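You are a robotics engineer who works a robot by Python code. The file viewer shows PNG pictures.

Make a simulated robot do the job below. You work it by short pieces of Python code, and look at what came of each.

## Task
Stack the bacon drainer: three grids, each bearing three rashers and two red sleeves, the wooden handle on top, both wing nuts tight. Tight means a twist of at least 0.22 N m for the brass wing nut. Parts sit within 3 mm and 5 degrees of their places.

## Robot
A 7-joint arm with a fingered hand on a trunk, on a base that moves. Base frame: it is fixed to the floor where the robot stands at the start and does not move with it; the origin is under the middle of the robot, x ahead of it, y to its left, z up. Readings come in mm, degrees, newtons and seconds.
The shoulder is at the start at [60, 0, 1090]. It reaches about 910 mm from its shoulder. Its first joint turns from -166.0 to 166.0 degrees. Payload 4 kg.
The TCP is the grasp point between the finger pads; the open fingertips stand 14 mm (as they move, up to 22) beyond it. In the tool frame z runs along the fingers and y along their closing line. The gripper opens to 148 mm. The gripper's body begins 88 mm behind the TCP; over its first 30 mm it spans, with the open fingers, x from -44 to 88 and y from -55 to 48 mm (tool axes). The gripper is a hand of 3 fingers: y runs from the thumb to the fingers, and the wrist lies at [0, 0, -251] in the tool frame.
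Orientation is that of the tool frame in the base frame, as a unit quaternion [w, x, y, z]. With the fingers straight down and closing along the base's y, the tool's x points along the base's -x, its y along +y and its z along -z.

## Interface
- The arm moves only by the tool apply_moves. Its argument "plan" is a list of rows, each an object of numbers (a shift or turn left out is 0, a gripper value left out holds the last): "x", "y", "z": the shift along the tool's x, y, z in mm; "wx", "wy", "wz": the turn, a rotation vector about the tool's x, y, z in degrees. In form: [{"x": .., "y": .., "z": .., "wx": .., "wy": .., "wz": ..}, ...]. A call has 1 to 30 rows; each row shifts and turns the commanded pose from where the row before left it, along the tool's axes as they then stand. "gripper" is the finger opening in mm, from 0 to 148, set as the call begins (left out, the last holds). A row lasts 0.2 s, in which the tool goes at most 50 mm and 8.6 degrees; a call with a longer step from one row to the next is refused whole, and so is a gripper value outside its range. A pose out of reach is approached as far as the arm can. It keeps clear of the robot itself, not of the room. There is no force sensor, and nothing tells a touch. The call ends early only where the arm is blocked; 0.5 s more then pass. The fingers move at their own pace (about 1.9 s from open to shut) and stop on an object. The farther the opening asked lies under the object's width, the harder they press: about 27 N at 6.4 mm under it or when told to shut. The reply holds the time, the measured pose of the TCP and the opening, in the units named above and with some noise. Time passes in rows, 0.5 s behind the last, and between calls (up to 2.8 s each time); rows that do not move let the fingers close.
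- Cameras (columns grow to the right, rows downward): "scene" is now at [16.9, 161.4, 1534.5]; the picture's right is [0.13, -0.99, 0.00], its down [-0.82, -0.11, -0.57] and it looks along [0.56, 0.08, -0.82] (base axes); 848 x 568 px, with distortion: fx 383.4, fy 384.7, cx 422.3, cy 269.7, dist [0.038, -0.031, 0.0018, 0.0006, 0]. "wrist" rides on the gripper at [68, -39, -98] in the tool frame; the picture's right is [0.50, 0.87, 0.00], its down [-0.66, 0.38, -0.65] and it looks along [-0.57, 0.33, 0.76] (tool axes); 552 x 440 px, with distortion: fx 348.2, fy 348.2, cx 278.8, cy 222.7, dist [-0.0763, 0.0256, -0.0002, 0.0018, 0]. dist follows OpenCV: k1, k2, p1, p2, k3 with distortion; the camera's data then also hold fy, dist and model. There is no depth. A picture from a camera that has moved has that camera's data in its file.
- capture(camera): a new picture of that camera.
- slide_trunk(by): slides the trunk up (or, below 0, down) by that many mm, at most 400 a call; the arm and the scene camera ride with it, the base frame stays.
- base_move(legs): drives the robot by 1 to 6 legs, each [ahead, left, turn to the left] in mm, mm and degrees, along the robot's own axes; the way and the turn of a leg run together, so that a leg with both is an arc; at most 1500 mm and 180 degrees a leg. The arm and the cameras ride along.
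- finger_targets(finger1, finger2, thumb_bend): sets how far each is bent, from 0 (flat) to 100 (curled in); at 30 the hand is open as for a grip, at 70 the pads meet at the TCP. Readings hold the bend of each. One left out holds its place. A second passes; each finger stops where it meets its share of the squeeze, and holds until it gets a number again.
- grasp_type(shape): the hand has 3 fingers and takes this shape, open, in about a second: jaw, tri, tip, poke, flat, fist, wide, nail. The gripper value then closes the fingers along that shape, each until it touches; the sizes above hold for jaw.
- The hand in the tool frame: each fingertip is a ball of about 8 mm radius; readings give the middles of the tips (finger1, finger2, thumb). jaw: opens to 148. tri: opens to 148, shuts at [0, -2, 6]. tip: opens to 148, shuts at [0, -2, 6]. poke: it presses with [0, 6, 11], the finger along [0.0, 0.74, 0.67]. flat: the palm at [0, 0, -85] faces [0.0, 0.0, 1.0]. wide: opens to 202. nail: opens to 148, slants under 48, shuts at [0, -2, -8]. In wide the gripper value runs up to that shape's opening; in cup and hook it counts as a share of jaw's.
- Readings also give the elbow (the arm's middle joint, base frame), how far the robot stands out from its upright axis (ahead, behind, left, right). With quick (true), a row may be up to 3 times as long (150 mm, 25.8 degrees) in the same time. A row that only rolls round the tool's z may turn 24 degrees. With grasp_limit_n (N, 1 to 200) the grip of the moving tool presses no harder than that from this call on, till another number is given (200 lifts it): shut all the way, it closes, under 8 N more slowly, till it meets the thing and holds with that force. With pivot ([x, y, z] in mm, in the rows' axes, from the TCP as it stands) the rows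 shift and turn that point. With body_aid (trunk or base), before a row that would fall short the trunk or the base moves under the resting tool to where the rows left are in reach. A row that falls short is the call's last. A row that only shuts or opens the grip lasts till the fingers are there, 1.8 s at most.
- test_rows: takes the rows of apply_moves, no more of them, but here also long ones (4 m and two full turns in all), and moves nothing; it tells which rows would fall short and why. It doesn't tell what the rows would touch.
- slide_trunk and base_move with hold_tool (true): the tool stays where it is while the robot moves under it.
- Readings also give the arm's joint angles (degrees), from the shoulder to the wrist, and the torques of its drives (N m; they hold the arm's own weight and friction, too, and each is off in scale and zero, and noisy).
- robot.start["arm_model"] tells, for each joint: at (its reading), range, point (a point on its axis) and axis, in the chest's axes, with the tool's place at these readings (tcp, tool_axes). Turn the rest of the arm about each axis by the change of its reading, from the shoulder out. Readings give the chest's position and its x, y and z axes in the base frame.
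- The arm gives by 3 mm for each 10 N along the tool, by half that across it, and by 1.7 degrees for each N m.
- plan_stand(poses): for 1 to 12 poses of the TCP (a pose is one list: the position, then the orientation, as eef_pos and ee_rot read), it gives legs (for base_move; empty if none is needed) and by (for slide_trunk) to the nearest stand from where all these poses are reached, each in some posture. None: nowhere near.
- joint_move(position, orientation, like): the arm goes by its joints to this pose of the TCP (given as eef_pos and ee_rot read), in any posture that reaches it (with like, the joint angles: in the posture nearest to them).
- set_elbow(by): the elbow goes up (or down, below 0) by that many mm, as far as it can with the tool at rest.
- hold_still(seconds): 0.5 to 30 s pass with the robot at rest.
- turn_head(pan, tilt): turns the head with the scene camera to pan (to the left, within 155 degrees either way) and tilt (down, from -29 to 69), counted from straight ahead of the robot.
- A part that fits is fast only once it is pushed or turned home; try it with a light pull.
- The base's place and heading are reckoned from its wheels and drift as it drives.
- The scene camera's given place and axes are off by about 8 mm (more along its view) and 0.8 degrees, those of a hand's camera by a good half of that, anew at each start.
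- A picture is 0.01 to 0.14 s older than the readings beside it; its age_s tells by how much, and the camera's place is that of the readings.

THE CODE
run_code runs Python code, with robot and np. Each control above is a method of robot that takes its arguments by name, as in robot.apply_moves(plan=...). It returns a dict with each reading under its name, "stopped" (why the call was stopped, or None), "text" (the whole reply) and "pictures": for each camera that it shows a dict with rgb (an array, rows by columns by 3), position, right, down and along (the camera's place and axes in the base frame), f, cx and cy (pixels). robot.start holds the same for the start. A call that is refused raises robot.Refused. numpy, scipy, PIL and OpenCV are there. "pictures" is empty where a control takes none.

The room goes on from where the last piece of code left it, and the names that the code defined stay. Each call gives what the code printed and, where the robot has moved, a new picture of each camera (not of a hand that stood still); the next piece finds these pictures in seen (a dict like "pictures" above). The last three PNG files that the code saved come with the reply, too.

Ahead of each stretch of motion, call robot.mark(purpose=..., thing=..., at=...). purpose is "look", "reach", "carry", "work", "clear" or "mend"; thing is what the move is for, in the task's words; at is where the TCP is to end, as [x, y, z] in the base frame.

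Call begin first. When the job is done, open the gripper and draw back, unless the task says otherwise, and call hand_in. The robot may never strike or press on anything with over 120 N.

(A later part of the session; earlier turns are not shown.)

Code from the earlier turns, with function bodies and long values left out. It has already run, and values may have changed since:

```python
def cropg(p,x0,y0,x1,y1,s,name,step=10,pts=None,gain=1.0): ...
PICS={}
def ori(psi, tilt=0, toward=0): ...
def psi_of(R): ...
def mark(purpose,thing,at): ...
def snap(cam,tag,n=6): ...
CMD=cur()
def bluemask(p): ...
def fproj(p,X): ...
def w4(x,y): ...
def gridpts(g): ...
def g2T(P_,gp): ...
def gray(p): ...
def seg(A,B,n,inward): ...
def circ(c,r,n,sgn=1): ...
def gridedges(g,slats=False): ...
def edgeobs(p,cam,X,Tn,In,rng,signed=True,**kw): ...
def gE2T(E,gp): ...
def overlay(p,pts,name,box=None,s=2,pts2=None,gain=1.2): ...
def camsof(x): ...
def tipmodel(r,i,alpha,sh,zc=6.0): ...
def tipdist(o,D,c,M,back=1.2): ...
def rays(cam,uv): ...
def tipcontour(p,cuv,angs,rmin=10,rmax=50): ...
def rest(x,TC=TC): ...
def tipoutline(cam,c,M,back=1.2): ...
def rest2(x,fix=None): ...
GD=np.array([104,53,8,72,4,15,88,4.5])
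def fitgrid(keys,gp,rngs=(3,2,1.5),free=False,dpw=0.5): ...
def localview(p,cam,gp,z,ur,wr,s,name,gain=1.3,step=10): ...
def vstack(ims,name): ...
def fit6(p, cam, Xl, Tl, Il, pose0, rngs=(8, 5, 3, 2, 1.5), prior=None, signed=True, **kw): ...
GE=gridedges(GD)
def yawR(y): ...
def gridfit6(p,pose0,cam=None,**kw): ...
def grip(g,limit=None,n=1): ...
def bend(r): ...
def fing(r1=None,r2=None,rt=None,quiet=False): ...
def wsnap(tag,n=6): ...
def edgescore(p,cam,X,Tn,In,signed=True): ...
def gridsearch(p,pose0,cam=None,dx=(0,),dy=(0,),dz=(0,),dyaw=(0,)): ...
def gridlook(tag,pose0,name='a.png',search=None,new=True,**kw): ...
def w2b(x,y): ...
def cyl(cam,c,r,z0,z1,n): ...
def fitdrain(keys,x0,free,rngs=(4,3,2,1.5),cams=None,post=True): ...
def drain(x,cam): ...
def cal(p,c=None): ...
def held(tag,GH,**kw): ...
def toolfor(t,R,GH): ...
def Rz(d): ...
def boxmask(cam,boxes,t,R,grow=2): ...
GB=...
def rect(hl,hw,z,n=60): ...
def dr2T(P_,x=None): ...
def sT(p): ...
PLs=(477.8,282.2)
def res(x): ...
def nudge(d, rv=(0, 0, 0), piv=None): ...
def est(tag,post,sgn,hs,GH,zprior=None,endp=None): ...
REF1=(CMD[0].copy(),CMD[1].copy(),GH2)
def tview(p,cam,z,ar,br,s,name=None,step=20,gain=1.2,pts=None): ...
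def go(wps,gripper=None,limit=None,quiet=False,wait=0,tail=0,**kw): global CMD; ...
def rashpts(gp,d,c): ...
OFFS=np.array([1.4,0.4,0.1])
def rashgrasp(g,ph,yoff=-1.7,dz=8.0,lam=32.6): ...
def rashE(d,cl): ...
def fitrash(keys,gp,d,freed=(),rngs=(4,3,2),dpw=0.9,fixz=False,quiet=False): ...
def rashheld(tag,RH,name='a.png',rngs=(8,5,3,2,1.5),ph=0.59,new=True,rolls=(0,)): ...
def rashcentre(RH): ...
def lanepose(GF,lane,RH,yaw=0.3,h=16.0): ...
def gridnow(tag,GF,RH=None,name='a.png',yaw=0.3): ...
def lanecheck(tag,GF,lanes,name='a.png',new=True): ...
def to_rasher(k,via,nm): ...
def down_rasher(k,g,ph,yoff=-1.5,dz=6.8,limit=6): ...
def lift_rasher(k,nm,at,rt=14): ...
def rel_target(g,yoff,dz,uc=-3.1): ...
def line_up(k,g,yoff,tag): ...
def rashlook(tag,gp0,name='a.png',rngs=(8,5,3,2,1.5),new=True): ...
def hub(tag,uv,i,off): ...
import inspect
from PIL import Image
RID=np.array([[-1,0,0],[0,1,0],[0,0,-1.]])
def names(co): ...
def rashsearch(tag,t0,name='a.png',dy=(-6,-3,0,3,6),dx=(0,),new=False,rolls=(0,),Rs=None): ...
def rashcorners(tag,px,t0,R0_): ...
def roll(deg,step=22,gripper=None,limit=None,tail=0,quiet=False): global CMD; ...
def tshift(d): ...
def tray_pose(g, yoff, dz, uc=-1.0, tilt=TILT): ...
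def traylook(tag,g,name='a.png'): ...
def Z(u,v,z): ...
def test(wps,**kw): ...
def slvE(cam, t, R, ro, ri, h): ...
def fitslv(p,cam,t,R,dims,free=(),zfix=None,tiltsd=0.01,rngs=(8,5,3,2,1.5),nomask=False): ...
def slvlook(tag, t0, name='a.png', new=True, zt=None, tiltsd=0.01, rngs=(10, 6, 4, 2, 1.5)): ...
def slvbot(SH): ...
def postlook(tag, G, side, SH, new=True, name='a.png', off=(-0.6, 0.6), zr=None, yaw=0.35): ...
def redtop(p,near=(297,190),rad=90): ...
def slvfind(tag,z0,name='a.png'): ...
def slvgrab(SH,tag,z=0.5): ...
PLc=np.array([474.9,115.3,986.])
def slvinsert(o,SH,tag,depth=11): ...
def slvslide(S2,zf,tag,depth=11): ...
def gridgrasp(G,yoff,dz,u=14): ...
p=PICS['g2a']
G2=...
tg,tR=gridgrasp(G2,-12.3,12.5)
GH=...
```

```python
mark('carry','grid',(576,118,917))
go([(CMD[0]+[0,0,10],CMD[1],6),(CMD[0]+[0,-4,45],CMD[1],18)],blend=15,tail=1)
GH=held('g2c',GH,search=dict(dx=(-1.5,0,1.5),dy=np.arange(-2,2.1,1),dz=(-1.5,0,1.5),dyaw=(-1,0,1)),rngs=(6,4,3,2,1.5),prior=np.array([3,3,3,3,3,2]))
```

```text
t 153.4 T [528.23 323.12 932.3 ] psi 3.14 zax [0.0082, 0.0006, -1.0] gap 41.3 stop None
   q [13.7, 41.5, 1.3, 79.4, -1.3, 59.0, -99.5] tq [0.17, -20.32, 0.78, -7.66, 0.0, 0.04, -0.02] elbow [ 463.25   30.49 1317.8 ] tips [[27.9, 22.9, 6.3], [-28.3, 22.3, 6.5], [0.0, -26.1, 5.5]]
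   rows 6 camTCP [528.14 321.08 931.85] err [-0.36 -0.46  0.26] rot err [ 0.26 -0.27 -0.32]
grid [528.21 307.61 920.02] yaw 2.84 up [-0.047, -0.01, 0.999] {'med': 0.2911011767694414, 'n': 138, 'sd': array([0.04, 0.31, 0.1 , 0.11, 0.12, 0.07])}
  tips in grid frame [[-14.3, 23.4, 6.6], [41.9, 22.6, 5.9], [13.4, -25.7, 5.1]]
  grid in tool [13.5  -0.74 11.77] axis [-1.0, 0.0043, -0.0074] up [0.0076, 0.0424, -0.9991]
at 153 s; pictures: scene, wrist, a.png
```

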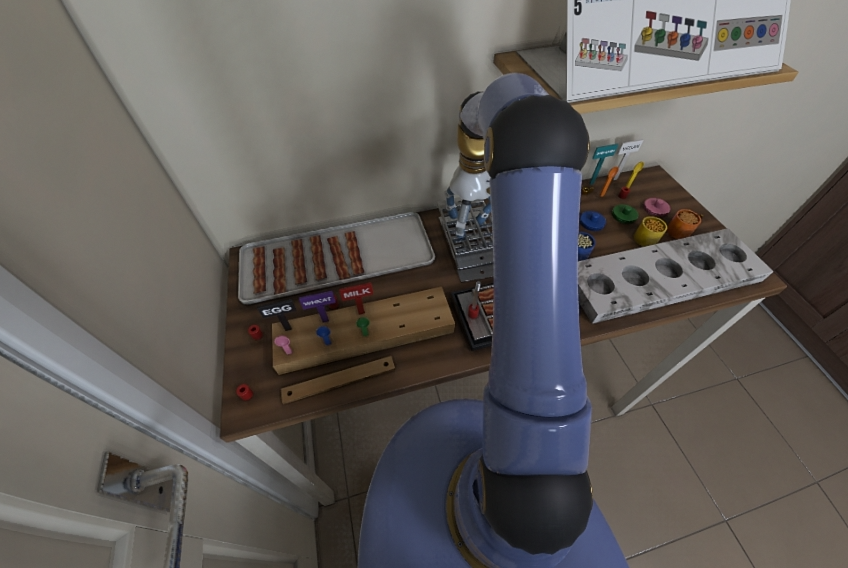

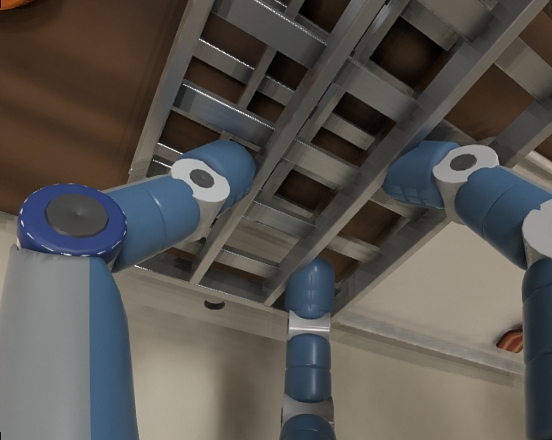

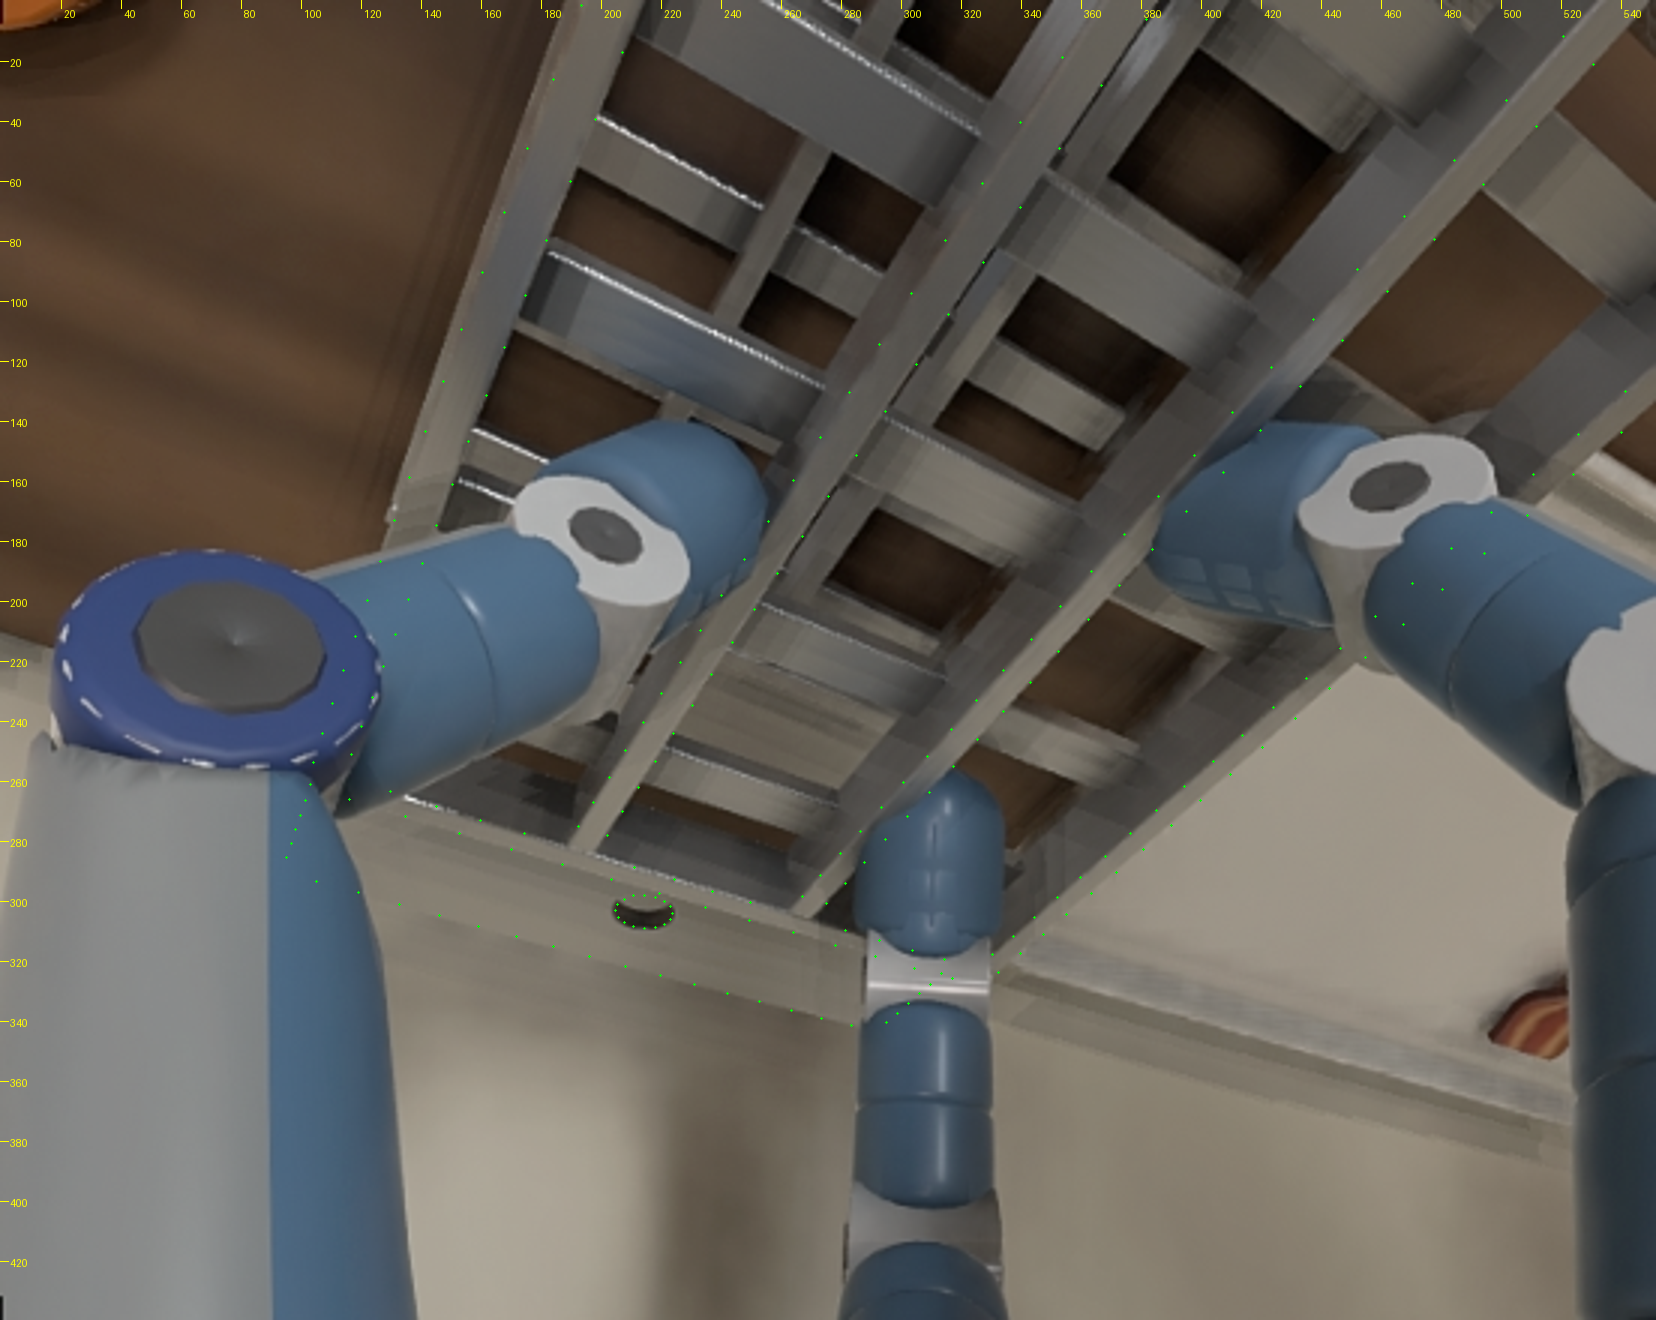

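```python
PC=np.array([563.0,115.7])
def gridhover(z,GH,c=None):
    t,R=toolfor((*(PC if c is None else c),z),Rz(0.38),GH); return t-OFFS,R
tg,tR=gridhover(1001,GH); print(tg,psi_of(tR),tR[:,2])
wps=[(np.array([530,295,990.]),ori(8),25),(np.array([540,255,1022.]),ori(35),28),(tg+[0,6,10],tR,28),(tg,tR,10)]
test(wps)
go(wps,tail=1,w=7)
GH=held('g2d',GH,search=dict(dx=(-1.5,0,1.5),dy=np.arange(-2,2.1,1),dz=(-1.5,0,1.5),dyaw=(-1,0,1)),rngs=(6,4,3,2,1.5),prior=np.array([3,3,3,3,3,2]))
```

```text
[ 575.19  115.58 1012.58] 89.85515919632442 [-0.01  0.04 -1.  ]
16 every row is in reach
t 157.0 T [ 575.8   117.54 1012.1 ] psi 90.06 zax [-0.0077, 0.0368, -0.9993] gap 41.4 stop None
   q [13.0, 7.4, -16.8, 118.0, 4.4, 53.3, -32.6] tq [0.11, -10.5, 0.16, -7.52, -0.03, 0.02, 0.01] elbow [ 429.74 -137.17 1419.  ] tips [[27.9, 22.9, 6.3], [-28.3, 22.3, 6.5], [0.0, -26.1, 5.5]]
   rows 18 camTCP [ 577.33  115.72 1011.73] err [ 2.14  0.14 -0.86] rot err [-0.28 -0.08 -0.2 ]
grid [563.46 115.32 999.94] yaw 89.94 up [-0.01, 0.014, 1.0] {'med': 0.16020880743798133, 'n': 140, 'sd': array([0.18, 0.03, 0.07, 0.08, 0.08, 0.05])}
  tips in grid frame [[-14.0, 23.5, 7.0], [42.2, 22.8, 5.8], [13.8, -25.6, 4.8]]
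  grid in tool [13.8  -0.85 11.85] axis [-0.9999, 0.0025, -0.0162] up [0.0163, 0.0512, -0.9986]
at 157 s; pictures: scene, wrist, a.png
```

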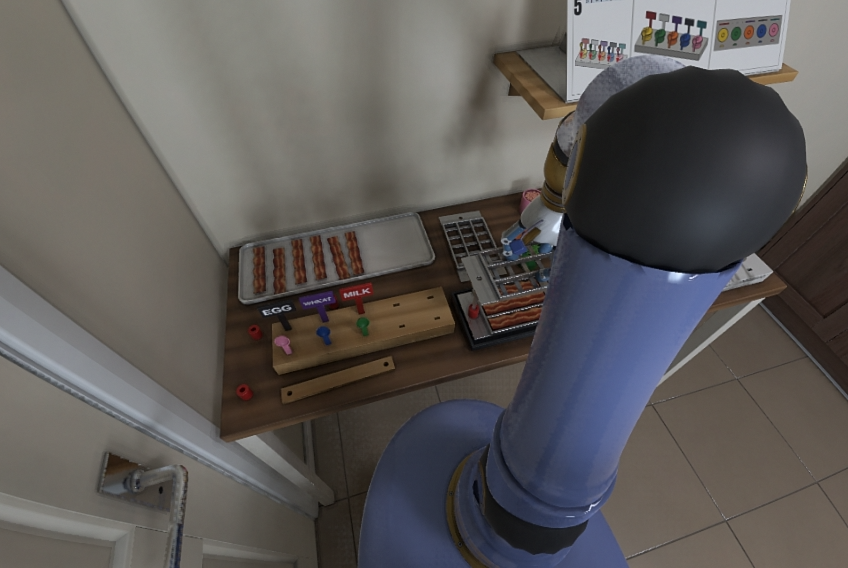

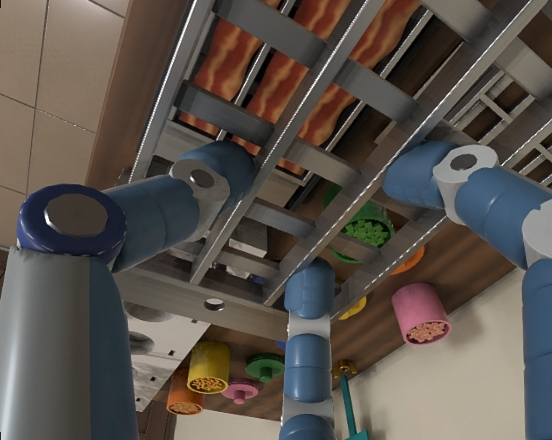

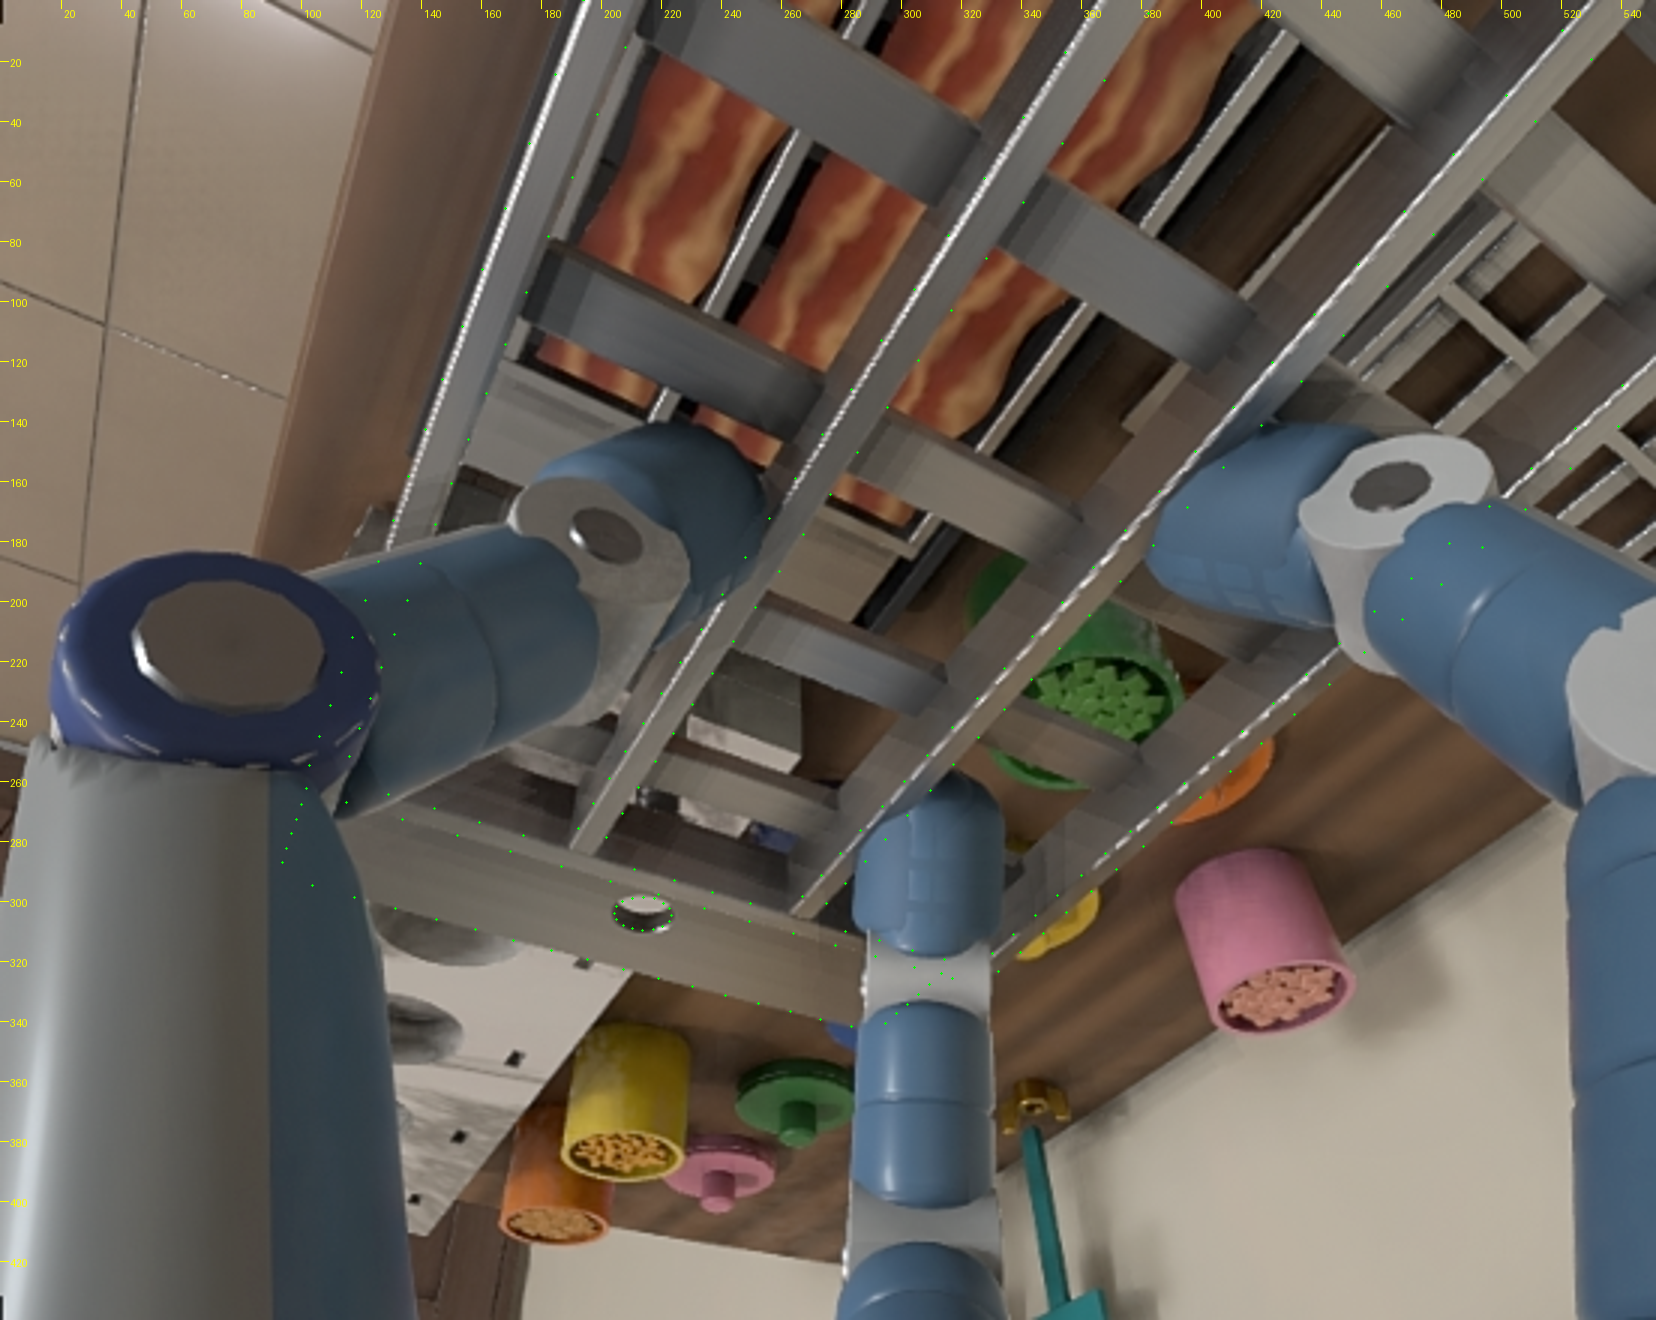

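```python
def overgrid(tag,GH,Glow,name='a.png',poff=(-0.75,0.72),mb=None):
    p=PICS[tag]; cam=cal(p); tp,Rt=p['tp']; th,Rh=tp+Rt@GH[0],Rt@GH[1]; gray(p); fm=p['fm'].copy()
    p['fm']=fm|boxmask(cam,GB if mb is None else mb,th,Rh,3)
    t,R=gridsearch(p,(np.array(Glow,float),Rz(0.38)),dx=np.arange(-3,3.1,1),dy=np.arange(-3,3.1,.75),dz=(-1.5,0,1.5))
    t,R,info=gridfit6(p,(t,R),rngs=(3,2,1.5),prior=np.array([3,3,1.0,.1,.1,1]))
    uv=fproj(cam,GE[:,:3]@R.T+t); ui=np.clip(uv.round().astype(int),0,[551,439]); vis=~p['fm'][ui[:,1],ui[:,0]]; p['fm']=fm
    print('lower',t,'yaw %.2f'%np.degrees(np.arctan2(R[1,0],R[0,0])),info); out=[]; pts=[]
    for s_ in(-1,1):
        post=t+R@[88*s_,0,0]+[*poff,0]; post[2]=986+t[2]-Glow[2]; hole=th+Rh@[88*s_,0,-4]; out.append(post-hole)
        pts.append(cyl(cam,post,4,post[2]-70,post[2],40)[:,:3])
    print('post top - hole bottom  L',out[0],' R',out[1],'held up',Rh[:,2].round(3).tolist())
    if name: overlay(p,uv[vis],name,(130,0,450,330),4,pts2=fproj(cam,np.vstack(pts+[circ((88,0,0),4.6,30)[:,:3]@Rh.T+th])))
    return out
o=overgrid('g2d',GH,(563.5,114.8,881.3))
s=snap('scene','g2ds',12); scn=sT(s); tp,Rt=PICS['g2d']['tp']
cropg(s,455,245,515,325,14,'b.png',pts=[PLs,fproj(scn,(tp+Rt@GH[0]+Rt@GH[1]@[-88,0,0])[None])[0]-fproj(scn,PLc[None])[0]+PLs],gain=1.2)
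```

```text
lower [563.69 114.11 882.34] yaw 0.44 {'med': 0.17896741172990605, 'n': 64, 'sd': array([0.22, 0.08, 0.31, 0.1 , 0.1 , 0.09])}
post top - hole bottom  L [-0.57 -1.02 -8.01]  R [-0.56  0.14 -9.79] held up [-0.01, 0.014, 1.0]
at 157 s; pictures: a.png, b.png
```

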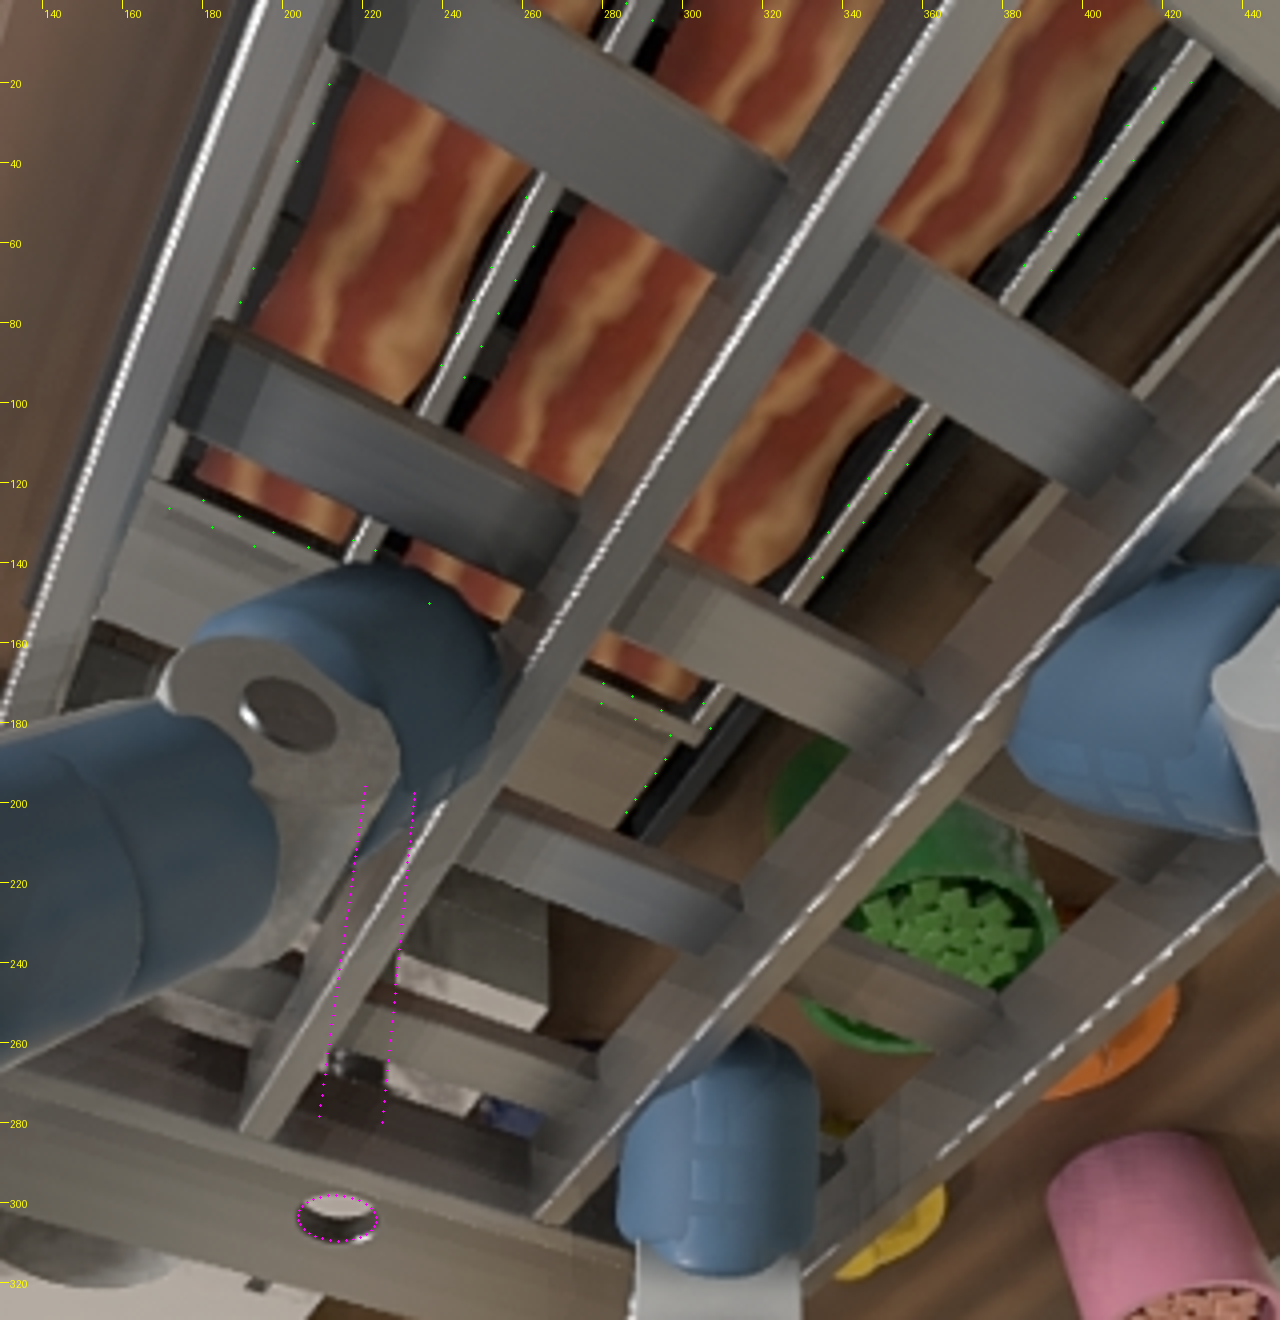

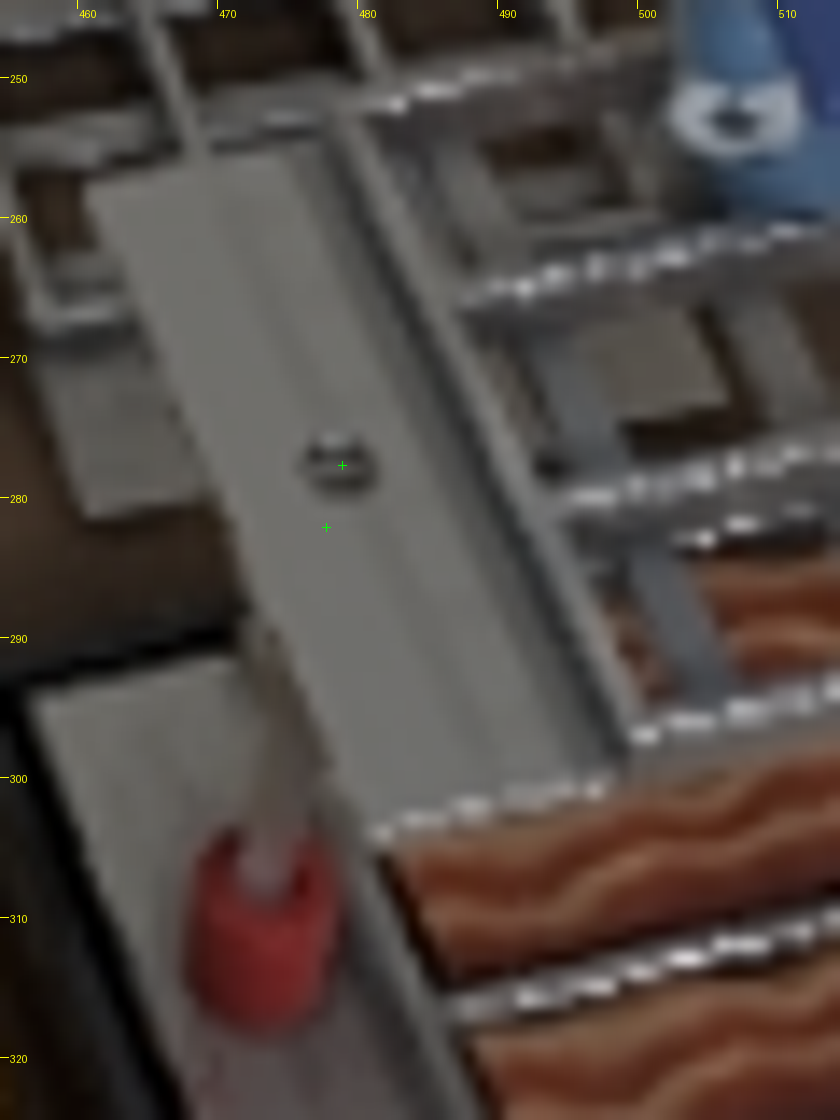

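```python
go([(*nudge((-0.55,-0.45,-5.5),(0.4,0.3,0.36),GH[0]),4)],blend=6,tail=1)
GH=held('g2e',GH,name=None,rngs=(3,2,1.5),prior=np.array([3,3,3,3,3,2]))
o=overgrid('g2e',GH,(563.5,114.8,881.3))
```

```text
t 157.7 T [ 576.6   116.69 1006.9 ] psi 89.49 zax [-0.0123, 0.0459, -0.9989] gap 41.4 stop None
   q [13.4, 7.7, -16.8, 118.7, 5.3, 52.0, -34.0] tq [0.39, -11.02, 0.28, -6.95, 0.08, -0.05, 0.01] elbow [ 431.31 -135.33 1419.1 ] tips [[27.9, 22.9, 6.3], [-28.3, 22.3, 6.5], [0.0, -26.1, 5.5]]
   rows 3 camTCP [ 576.8   116.97 1005.96] err [ 2.1   1.84 -1.06] rot err [-0.1  -0.28 -0.06]
grid [562.87 116.58 994.2 ] yaw 89.44 up [-0.009, 0.003, 1.0] {'med': 0.1762175227356348, 'n': 143, 'sd': array([0.18, 0.03, 0.07, 0.08, 0.08, 0.05])}
  tips in grid frame [[-13.9, 23.5, 7.0], [42.3, 22.8, 5.8], [13.9, -25.6, 4.8]]
  grid in tool [13.84 -0.84 11.84] axis [-0.9999, 0.0027, -0.0164] up [0.0165, 0.0511, -0.9986]
lower [563.71 114.67 881.68] yaw 0.44 {'med': 0.17339633677362334, 'n': 56, 'sd': array([0.24, 0.11, 0.37, 0.1 , 0.1 , 0.1 ])}
post top - hole bottom  L [ 0.05 -0.99 -3.06]  R [ 0.06 -1.37 -4.57] held up [-0.009, 0.003, 1.0]
at 158 s; pictures: scene, wrist, a.png
```

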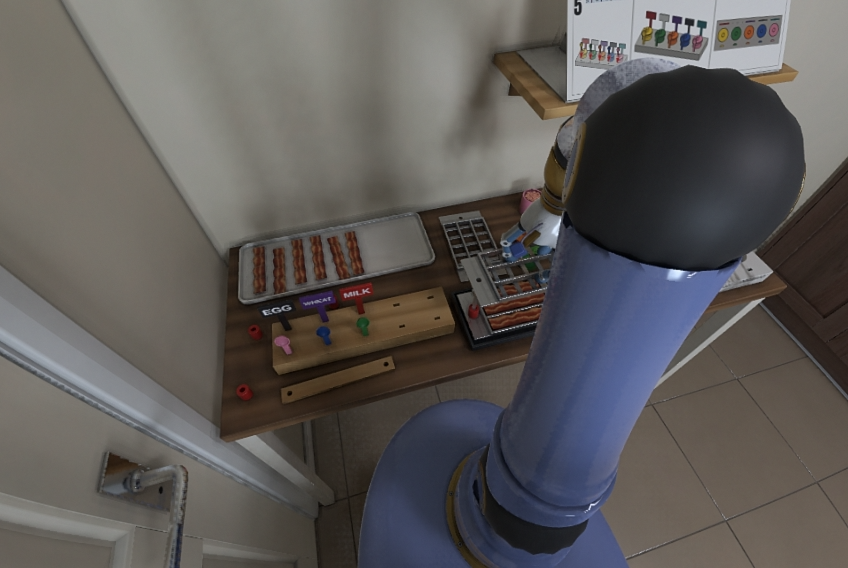

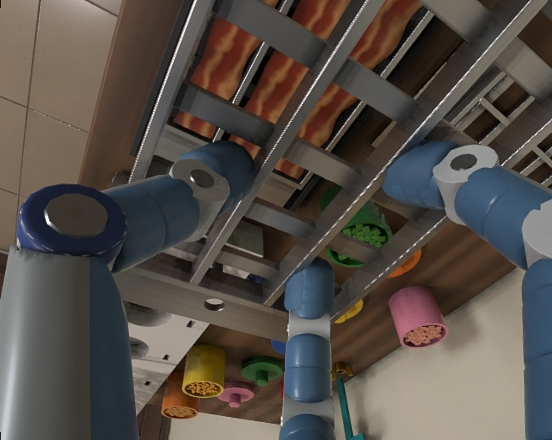

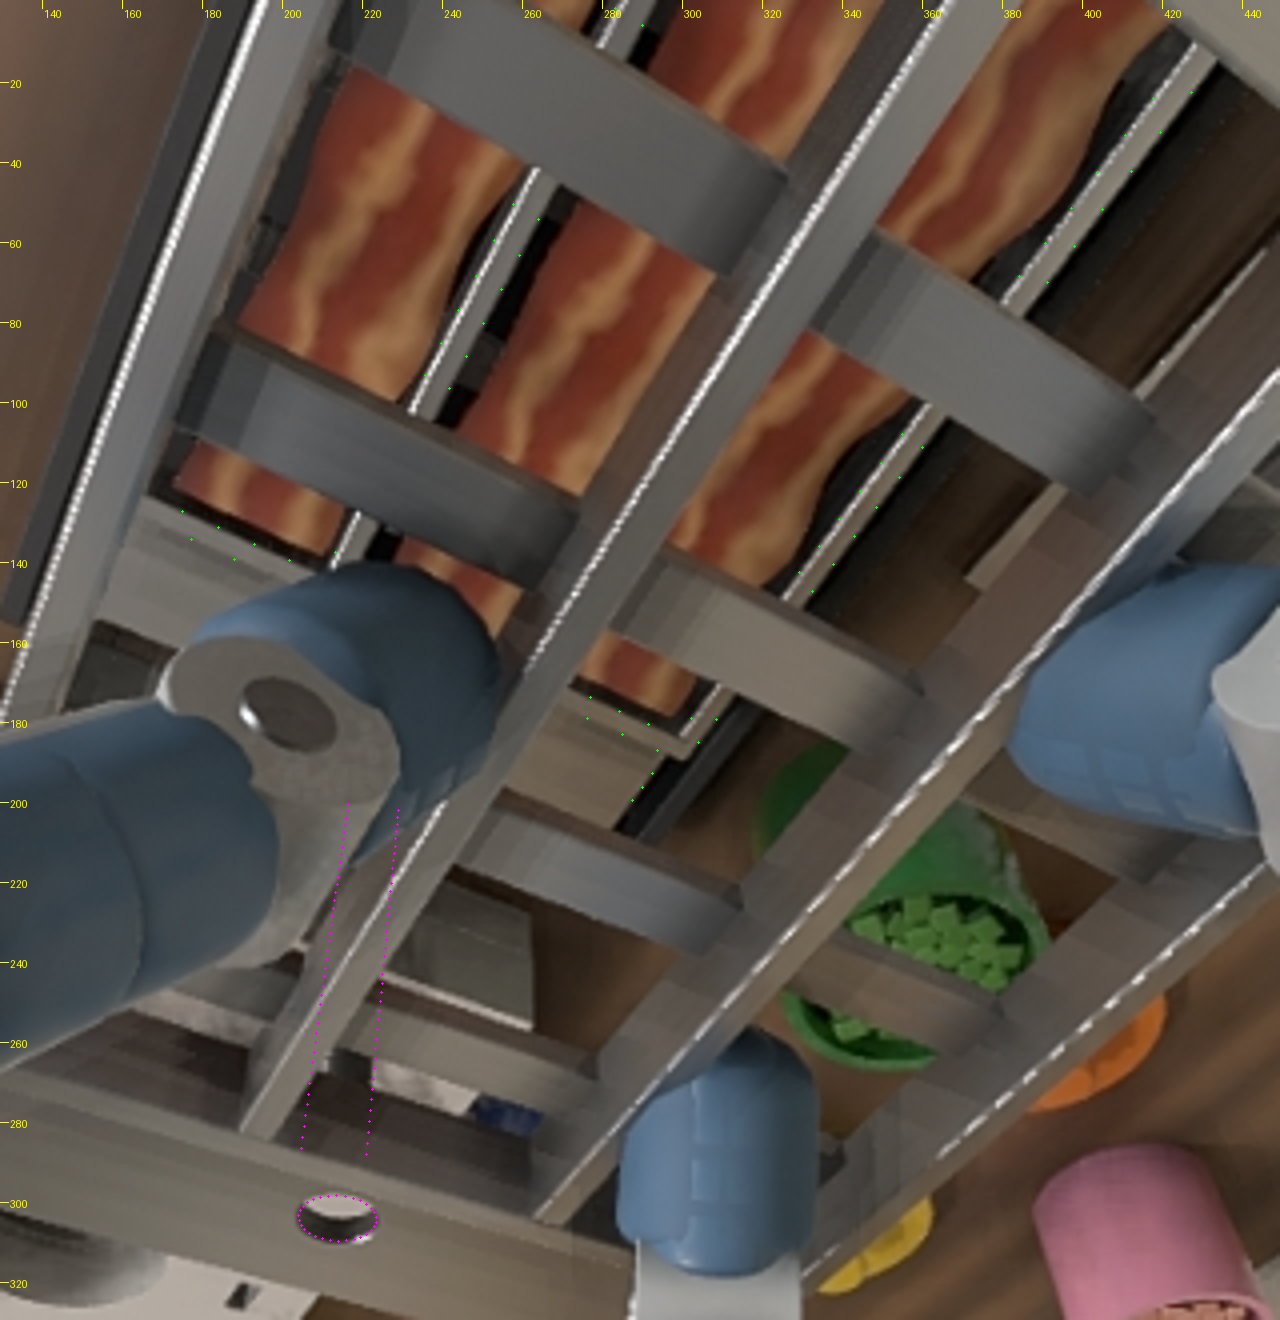

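```python
go([(*nudge((0,-1.1,-1.5)),1.5),(*nudge((0,-1.0,-12)),3)],blend=5,tail=1)
GH2=held('g2f',GH,name=None,rngs=(5,3,2,1.5),prior=np.array([3,3,3,3,3,2]))
o=overgrid('g2f',GH2,(563.5,114.8,881.3))
```

```text
t 159.2 T [574.62 114.13 994.3 ] psi 89.49 zax [-0.0123, 0.0459, -0.9989] gap 41.4 stop None
   q [13.5, 8.5, -16.7, 120.2, 5.7, 49.8, -34.4] tq [0.03, -11.41, 0.66, -6.16, 0.26, 0.14, 0.03] elbow [ 432.34 -131.36 1418.  ] tips [[27.9, 22.9, 6.3], [-28.3, 22.3, 6.5], [0.0, -26.1, 5.5]]
   rows 7 camTCP [576.16 115.   994.69] err [ 1.46  0.87 -0.32] rot err [-0.06 -0.21  0.05]
grid [562.46 114.77 982.92] yaw 89.36 up [-0.013, 0.005, 1.0] {'med': 0.14347338131528217, 'n': 142, 'sd': array([0.19, 0.03, 0.07, 0.08, 0.09, 0.05])}
  tips in grid frame [[-14.1, 23.3, 7.1], [42.0, 22.6, 5.7], [13.7, -25.7, 4.7]]
  grid in tool [13.59 -0.67 11.88] axis [-0.9997, 0.0023, -0.0224] up [0.0225, 0.0533, -0.9983]
lower [564.01 114.64 882.55] yaw 0.47 {'med': 0.16710167843866222, 'n': 58, 'sd': array([0.24, 0.1 , 0.33, 0.1 , 0.1 , 0.1 ])}
post top - hole bottom  L [0.73 0.89 9.49]  R [0.75 0.35 7.15] held up [-0.013, 0.005, 1.0]
at 159 s; pictures: scene, wrist, a.png
```

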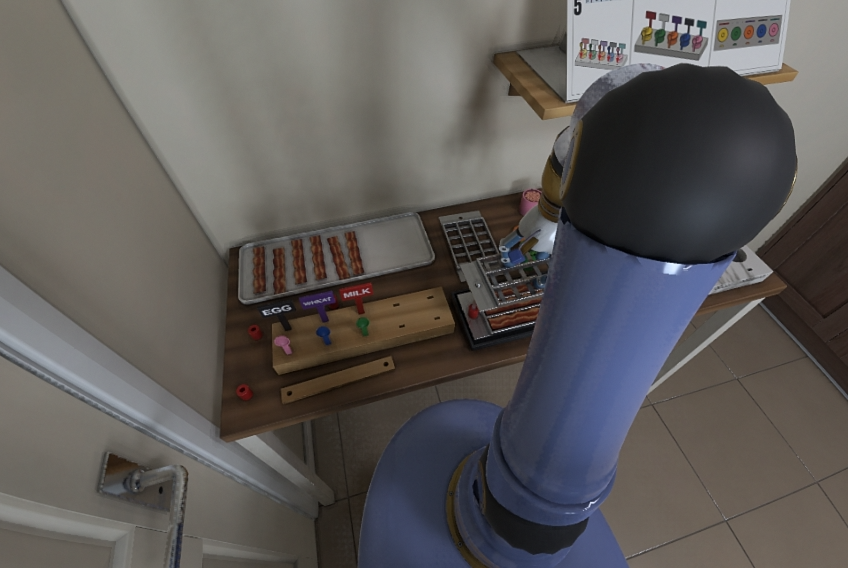

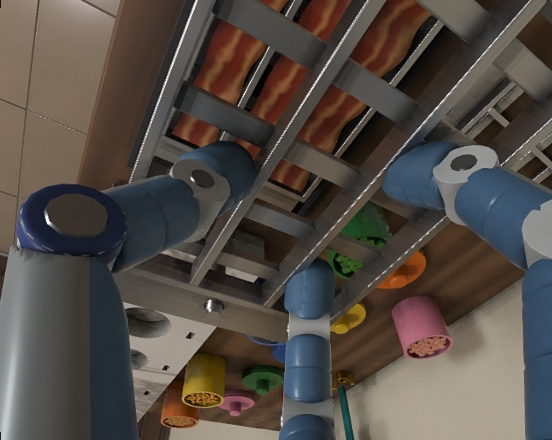

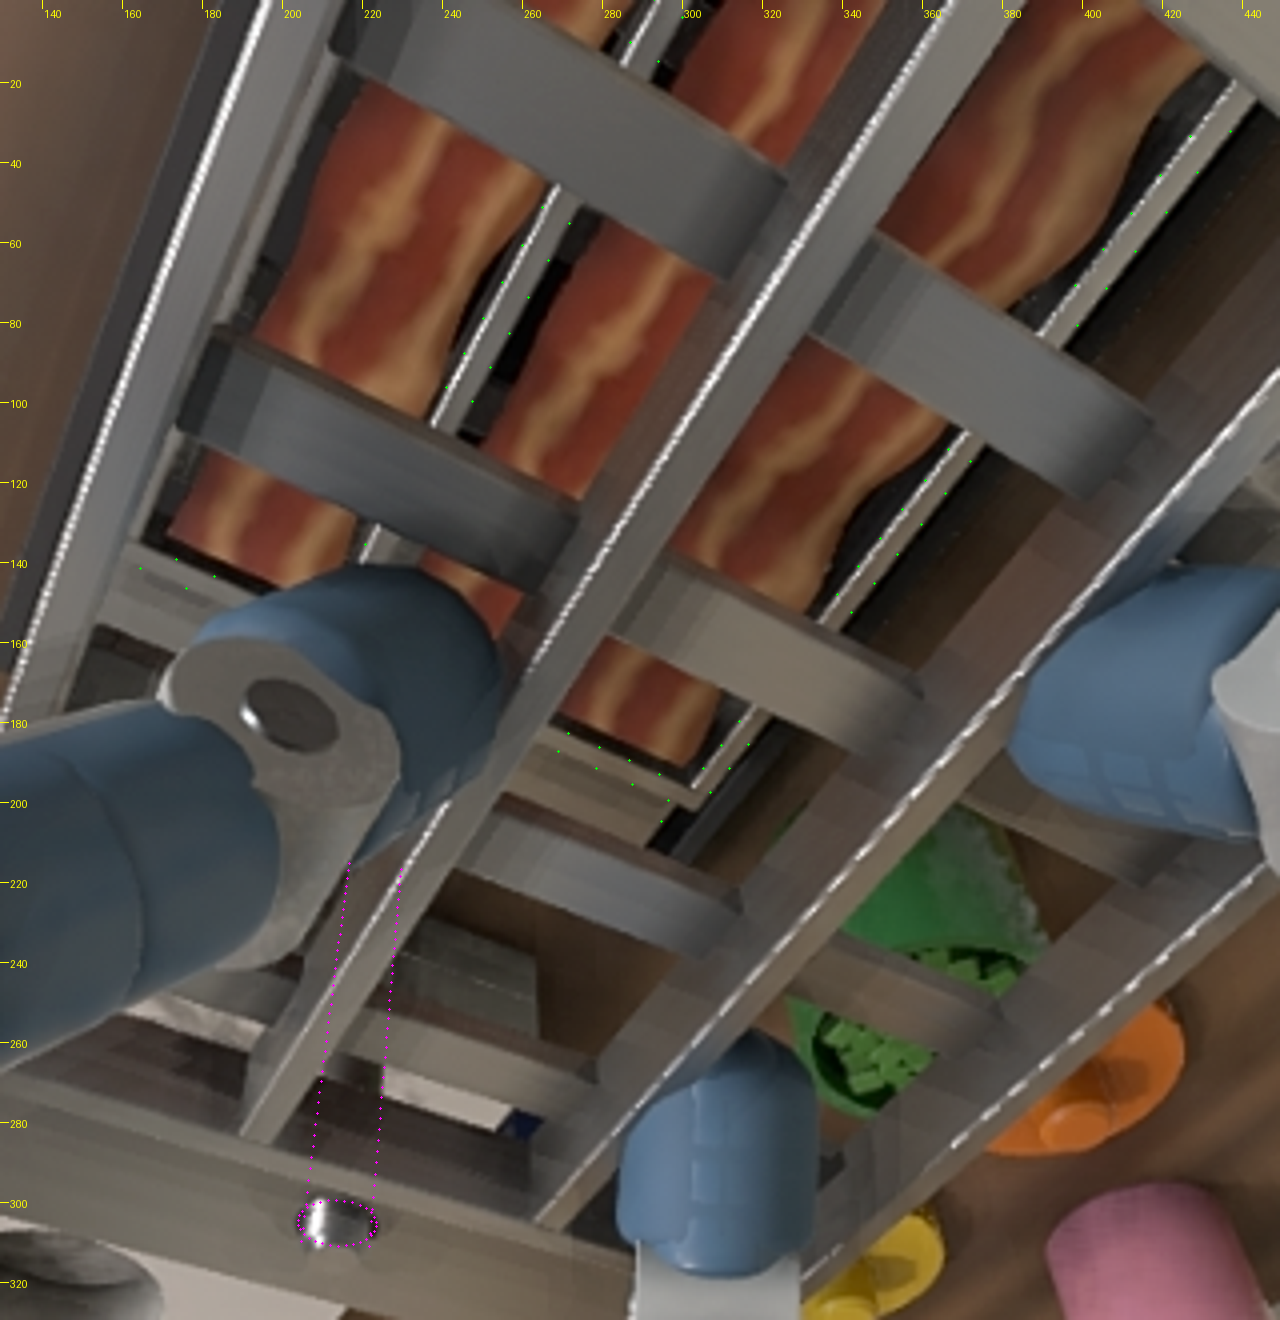

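```python
go([(*nudge((0.8,0.5,-14)),6),(*nudge((0.8,0.3,-62)),10),(*nudge((0.8,0.3,-72.3)),4)],blend=10,tail=1)
GH2=held('g2g',GH2,name='b.png',rngs=(5,3,2,1.5),prior=np.array([3,3,3,3,3,2]))
o=overgrid('g2g',GH2,(563.5,114.8,881.3),name=None)
```

```text
t 161.8 T [576.32 115.   923.2 ] psi 89.49 zax [-0.0119, 0.0487, -0.9987] gap 41.4 stop None
   q [12.8, 17.1, -18.3, 125.0, 12.0, 37.3, -40.6] tq [1.02, -12.29, -0.25, -4.89, 0.03, 0.17, -0.06] elbow [ 444.23  -84.83 1402.6 ] tips [[27.9, 22.9, 6.3], [-28.3, 22.3, 6.5], [0.0, -26.1, 5.5]]
   rows 12 camTCP [576.47 114.15 922.21] err [ 0.97 -0.28 -0.51] rot err [ 0.01 -0.17  0.03]
grid [562.53 114.23 910.59] yaw 89.59 up [-0.007, 0.002, 1.0] {'med': 0.13763758576047064, 'n': 157, 'sd': array([0.18, 0.03, 0.06, 0.07, 0.08, 0.05])}
  tips in grid frame [[-14.0, 22.9, 6.9], [42.2, 22.5, 5.7], [14.0, -26.0, 4.7]]
  grid in tool [13.82 -0.37 11.75] axis [-0.9999, -0.0017, -0.0166] up [0.0165, 0.0517, -0.9985]
lower [565.03 114.4  882.34] yaw 0.51 {'med': 0.1372891482406532, 'n': 51, 'sd': array([0.12, 0.11, 0.23, 0.1 , 0.1 , 0.09])}
post top - hole bottom  L [ 1.72  0.73 81.03]  R [ 1.72  1.07 79.86] held up [-0.007, 0.002, 1.0]
at 162 s; pictures: scene, wrist, b.png
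```

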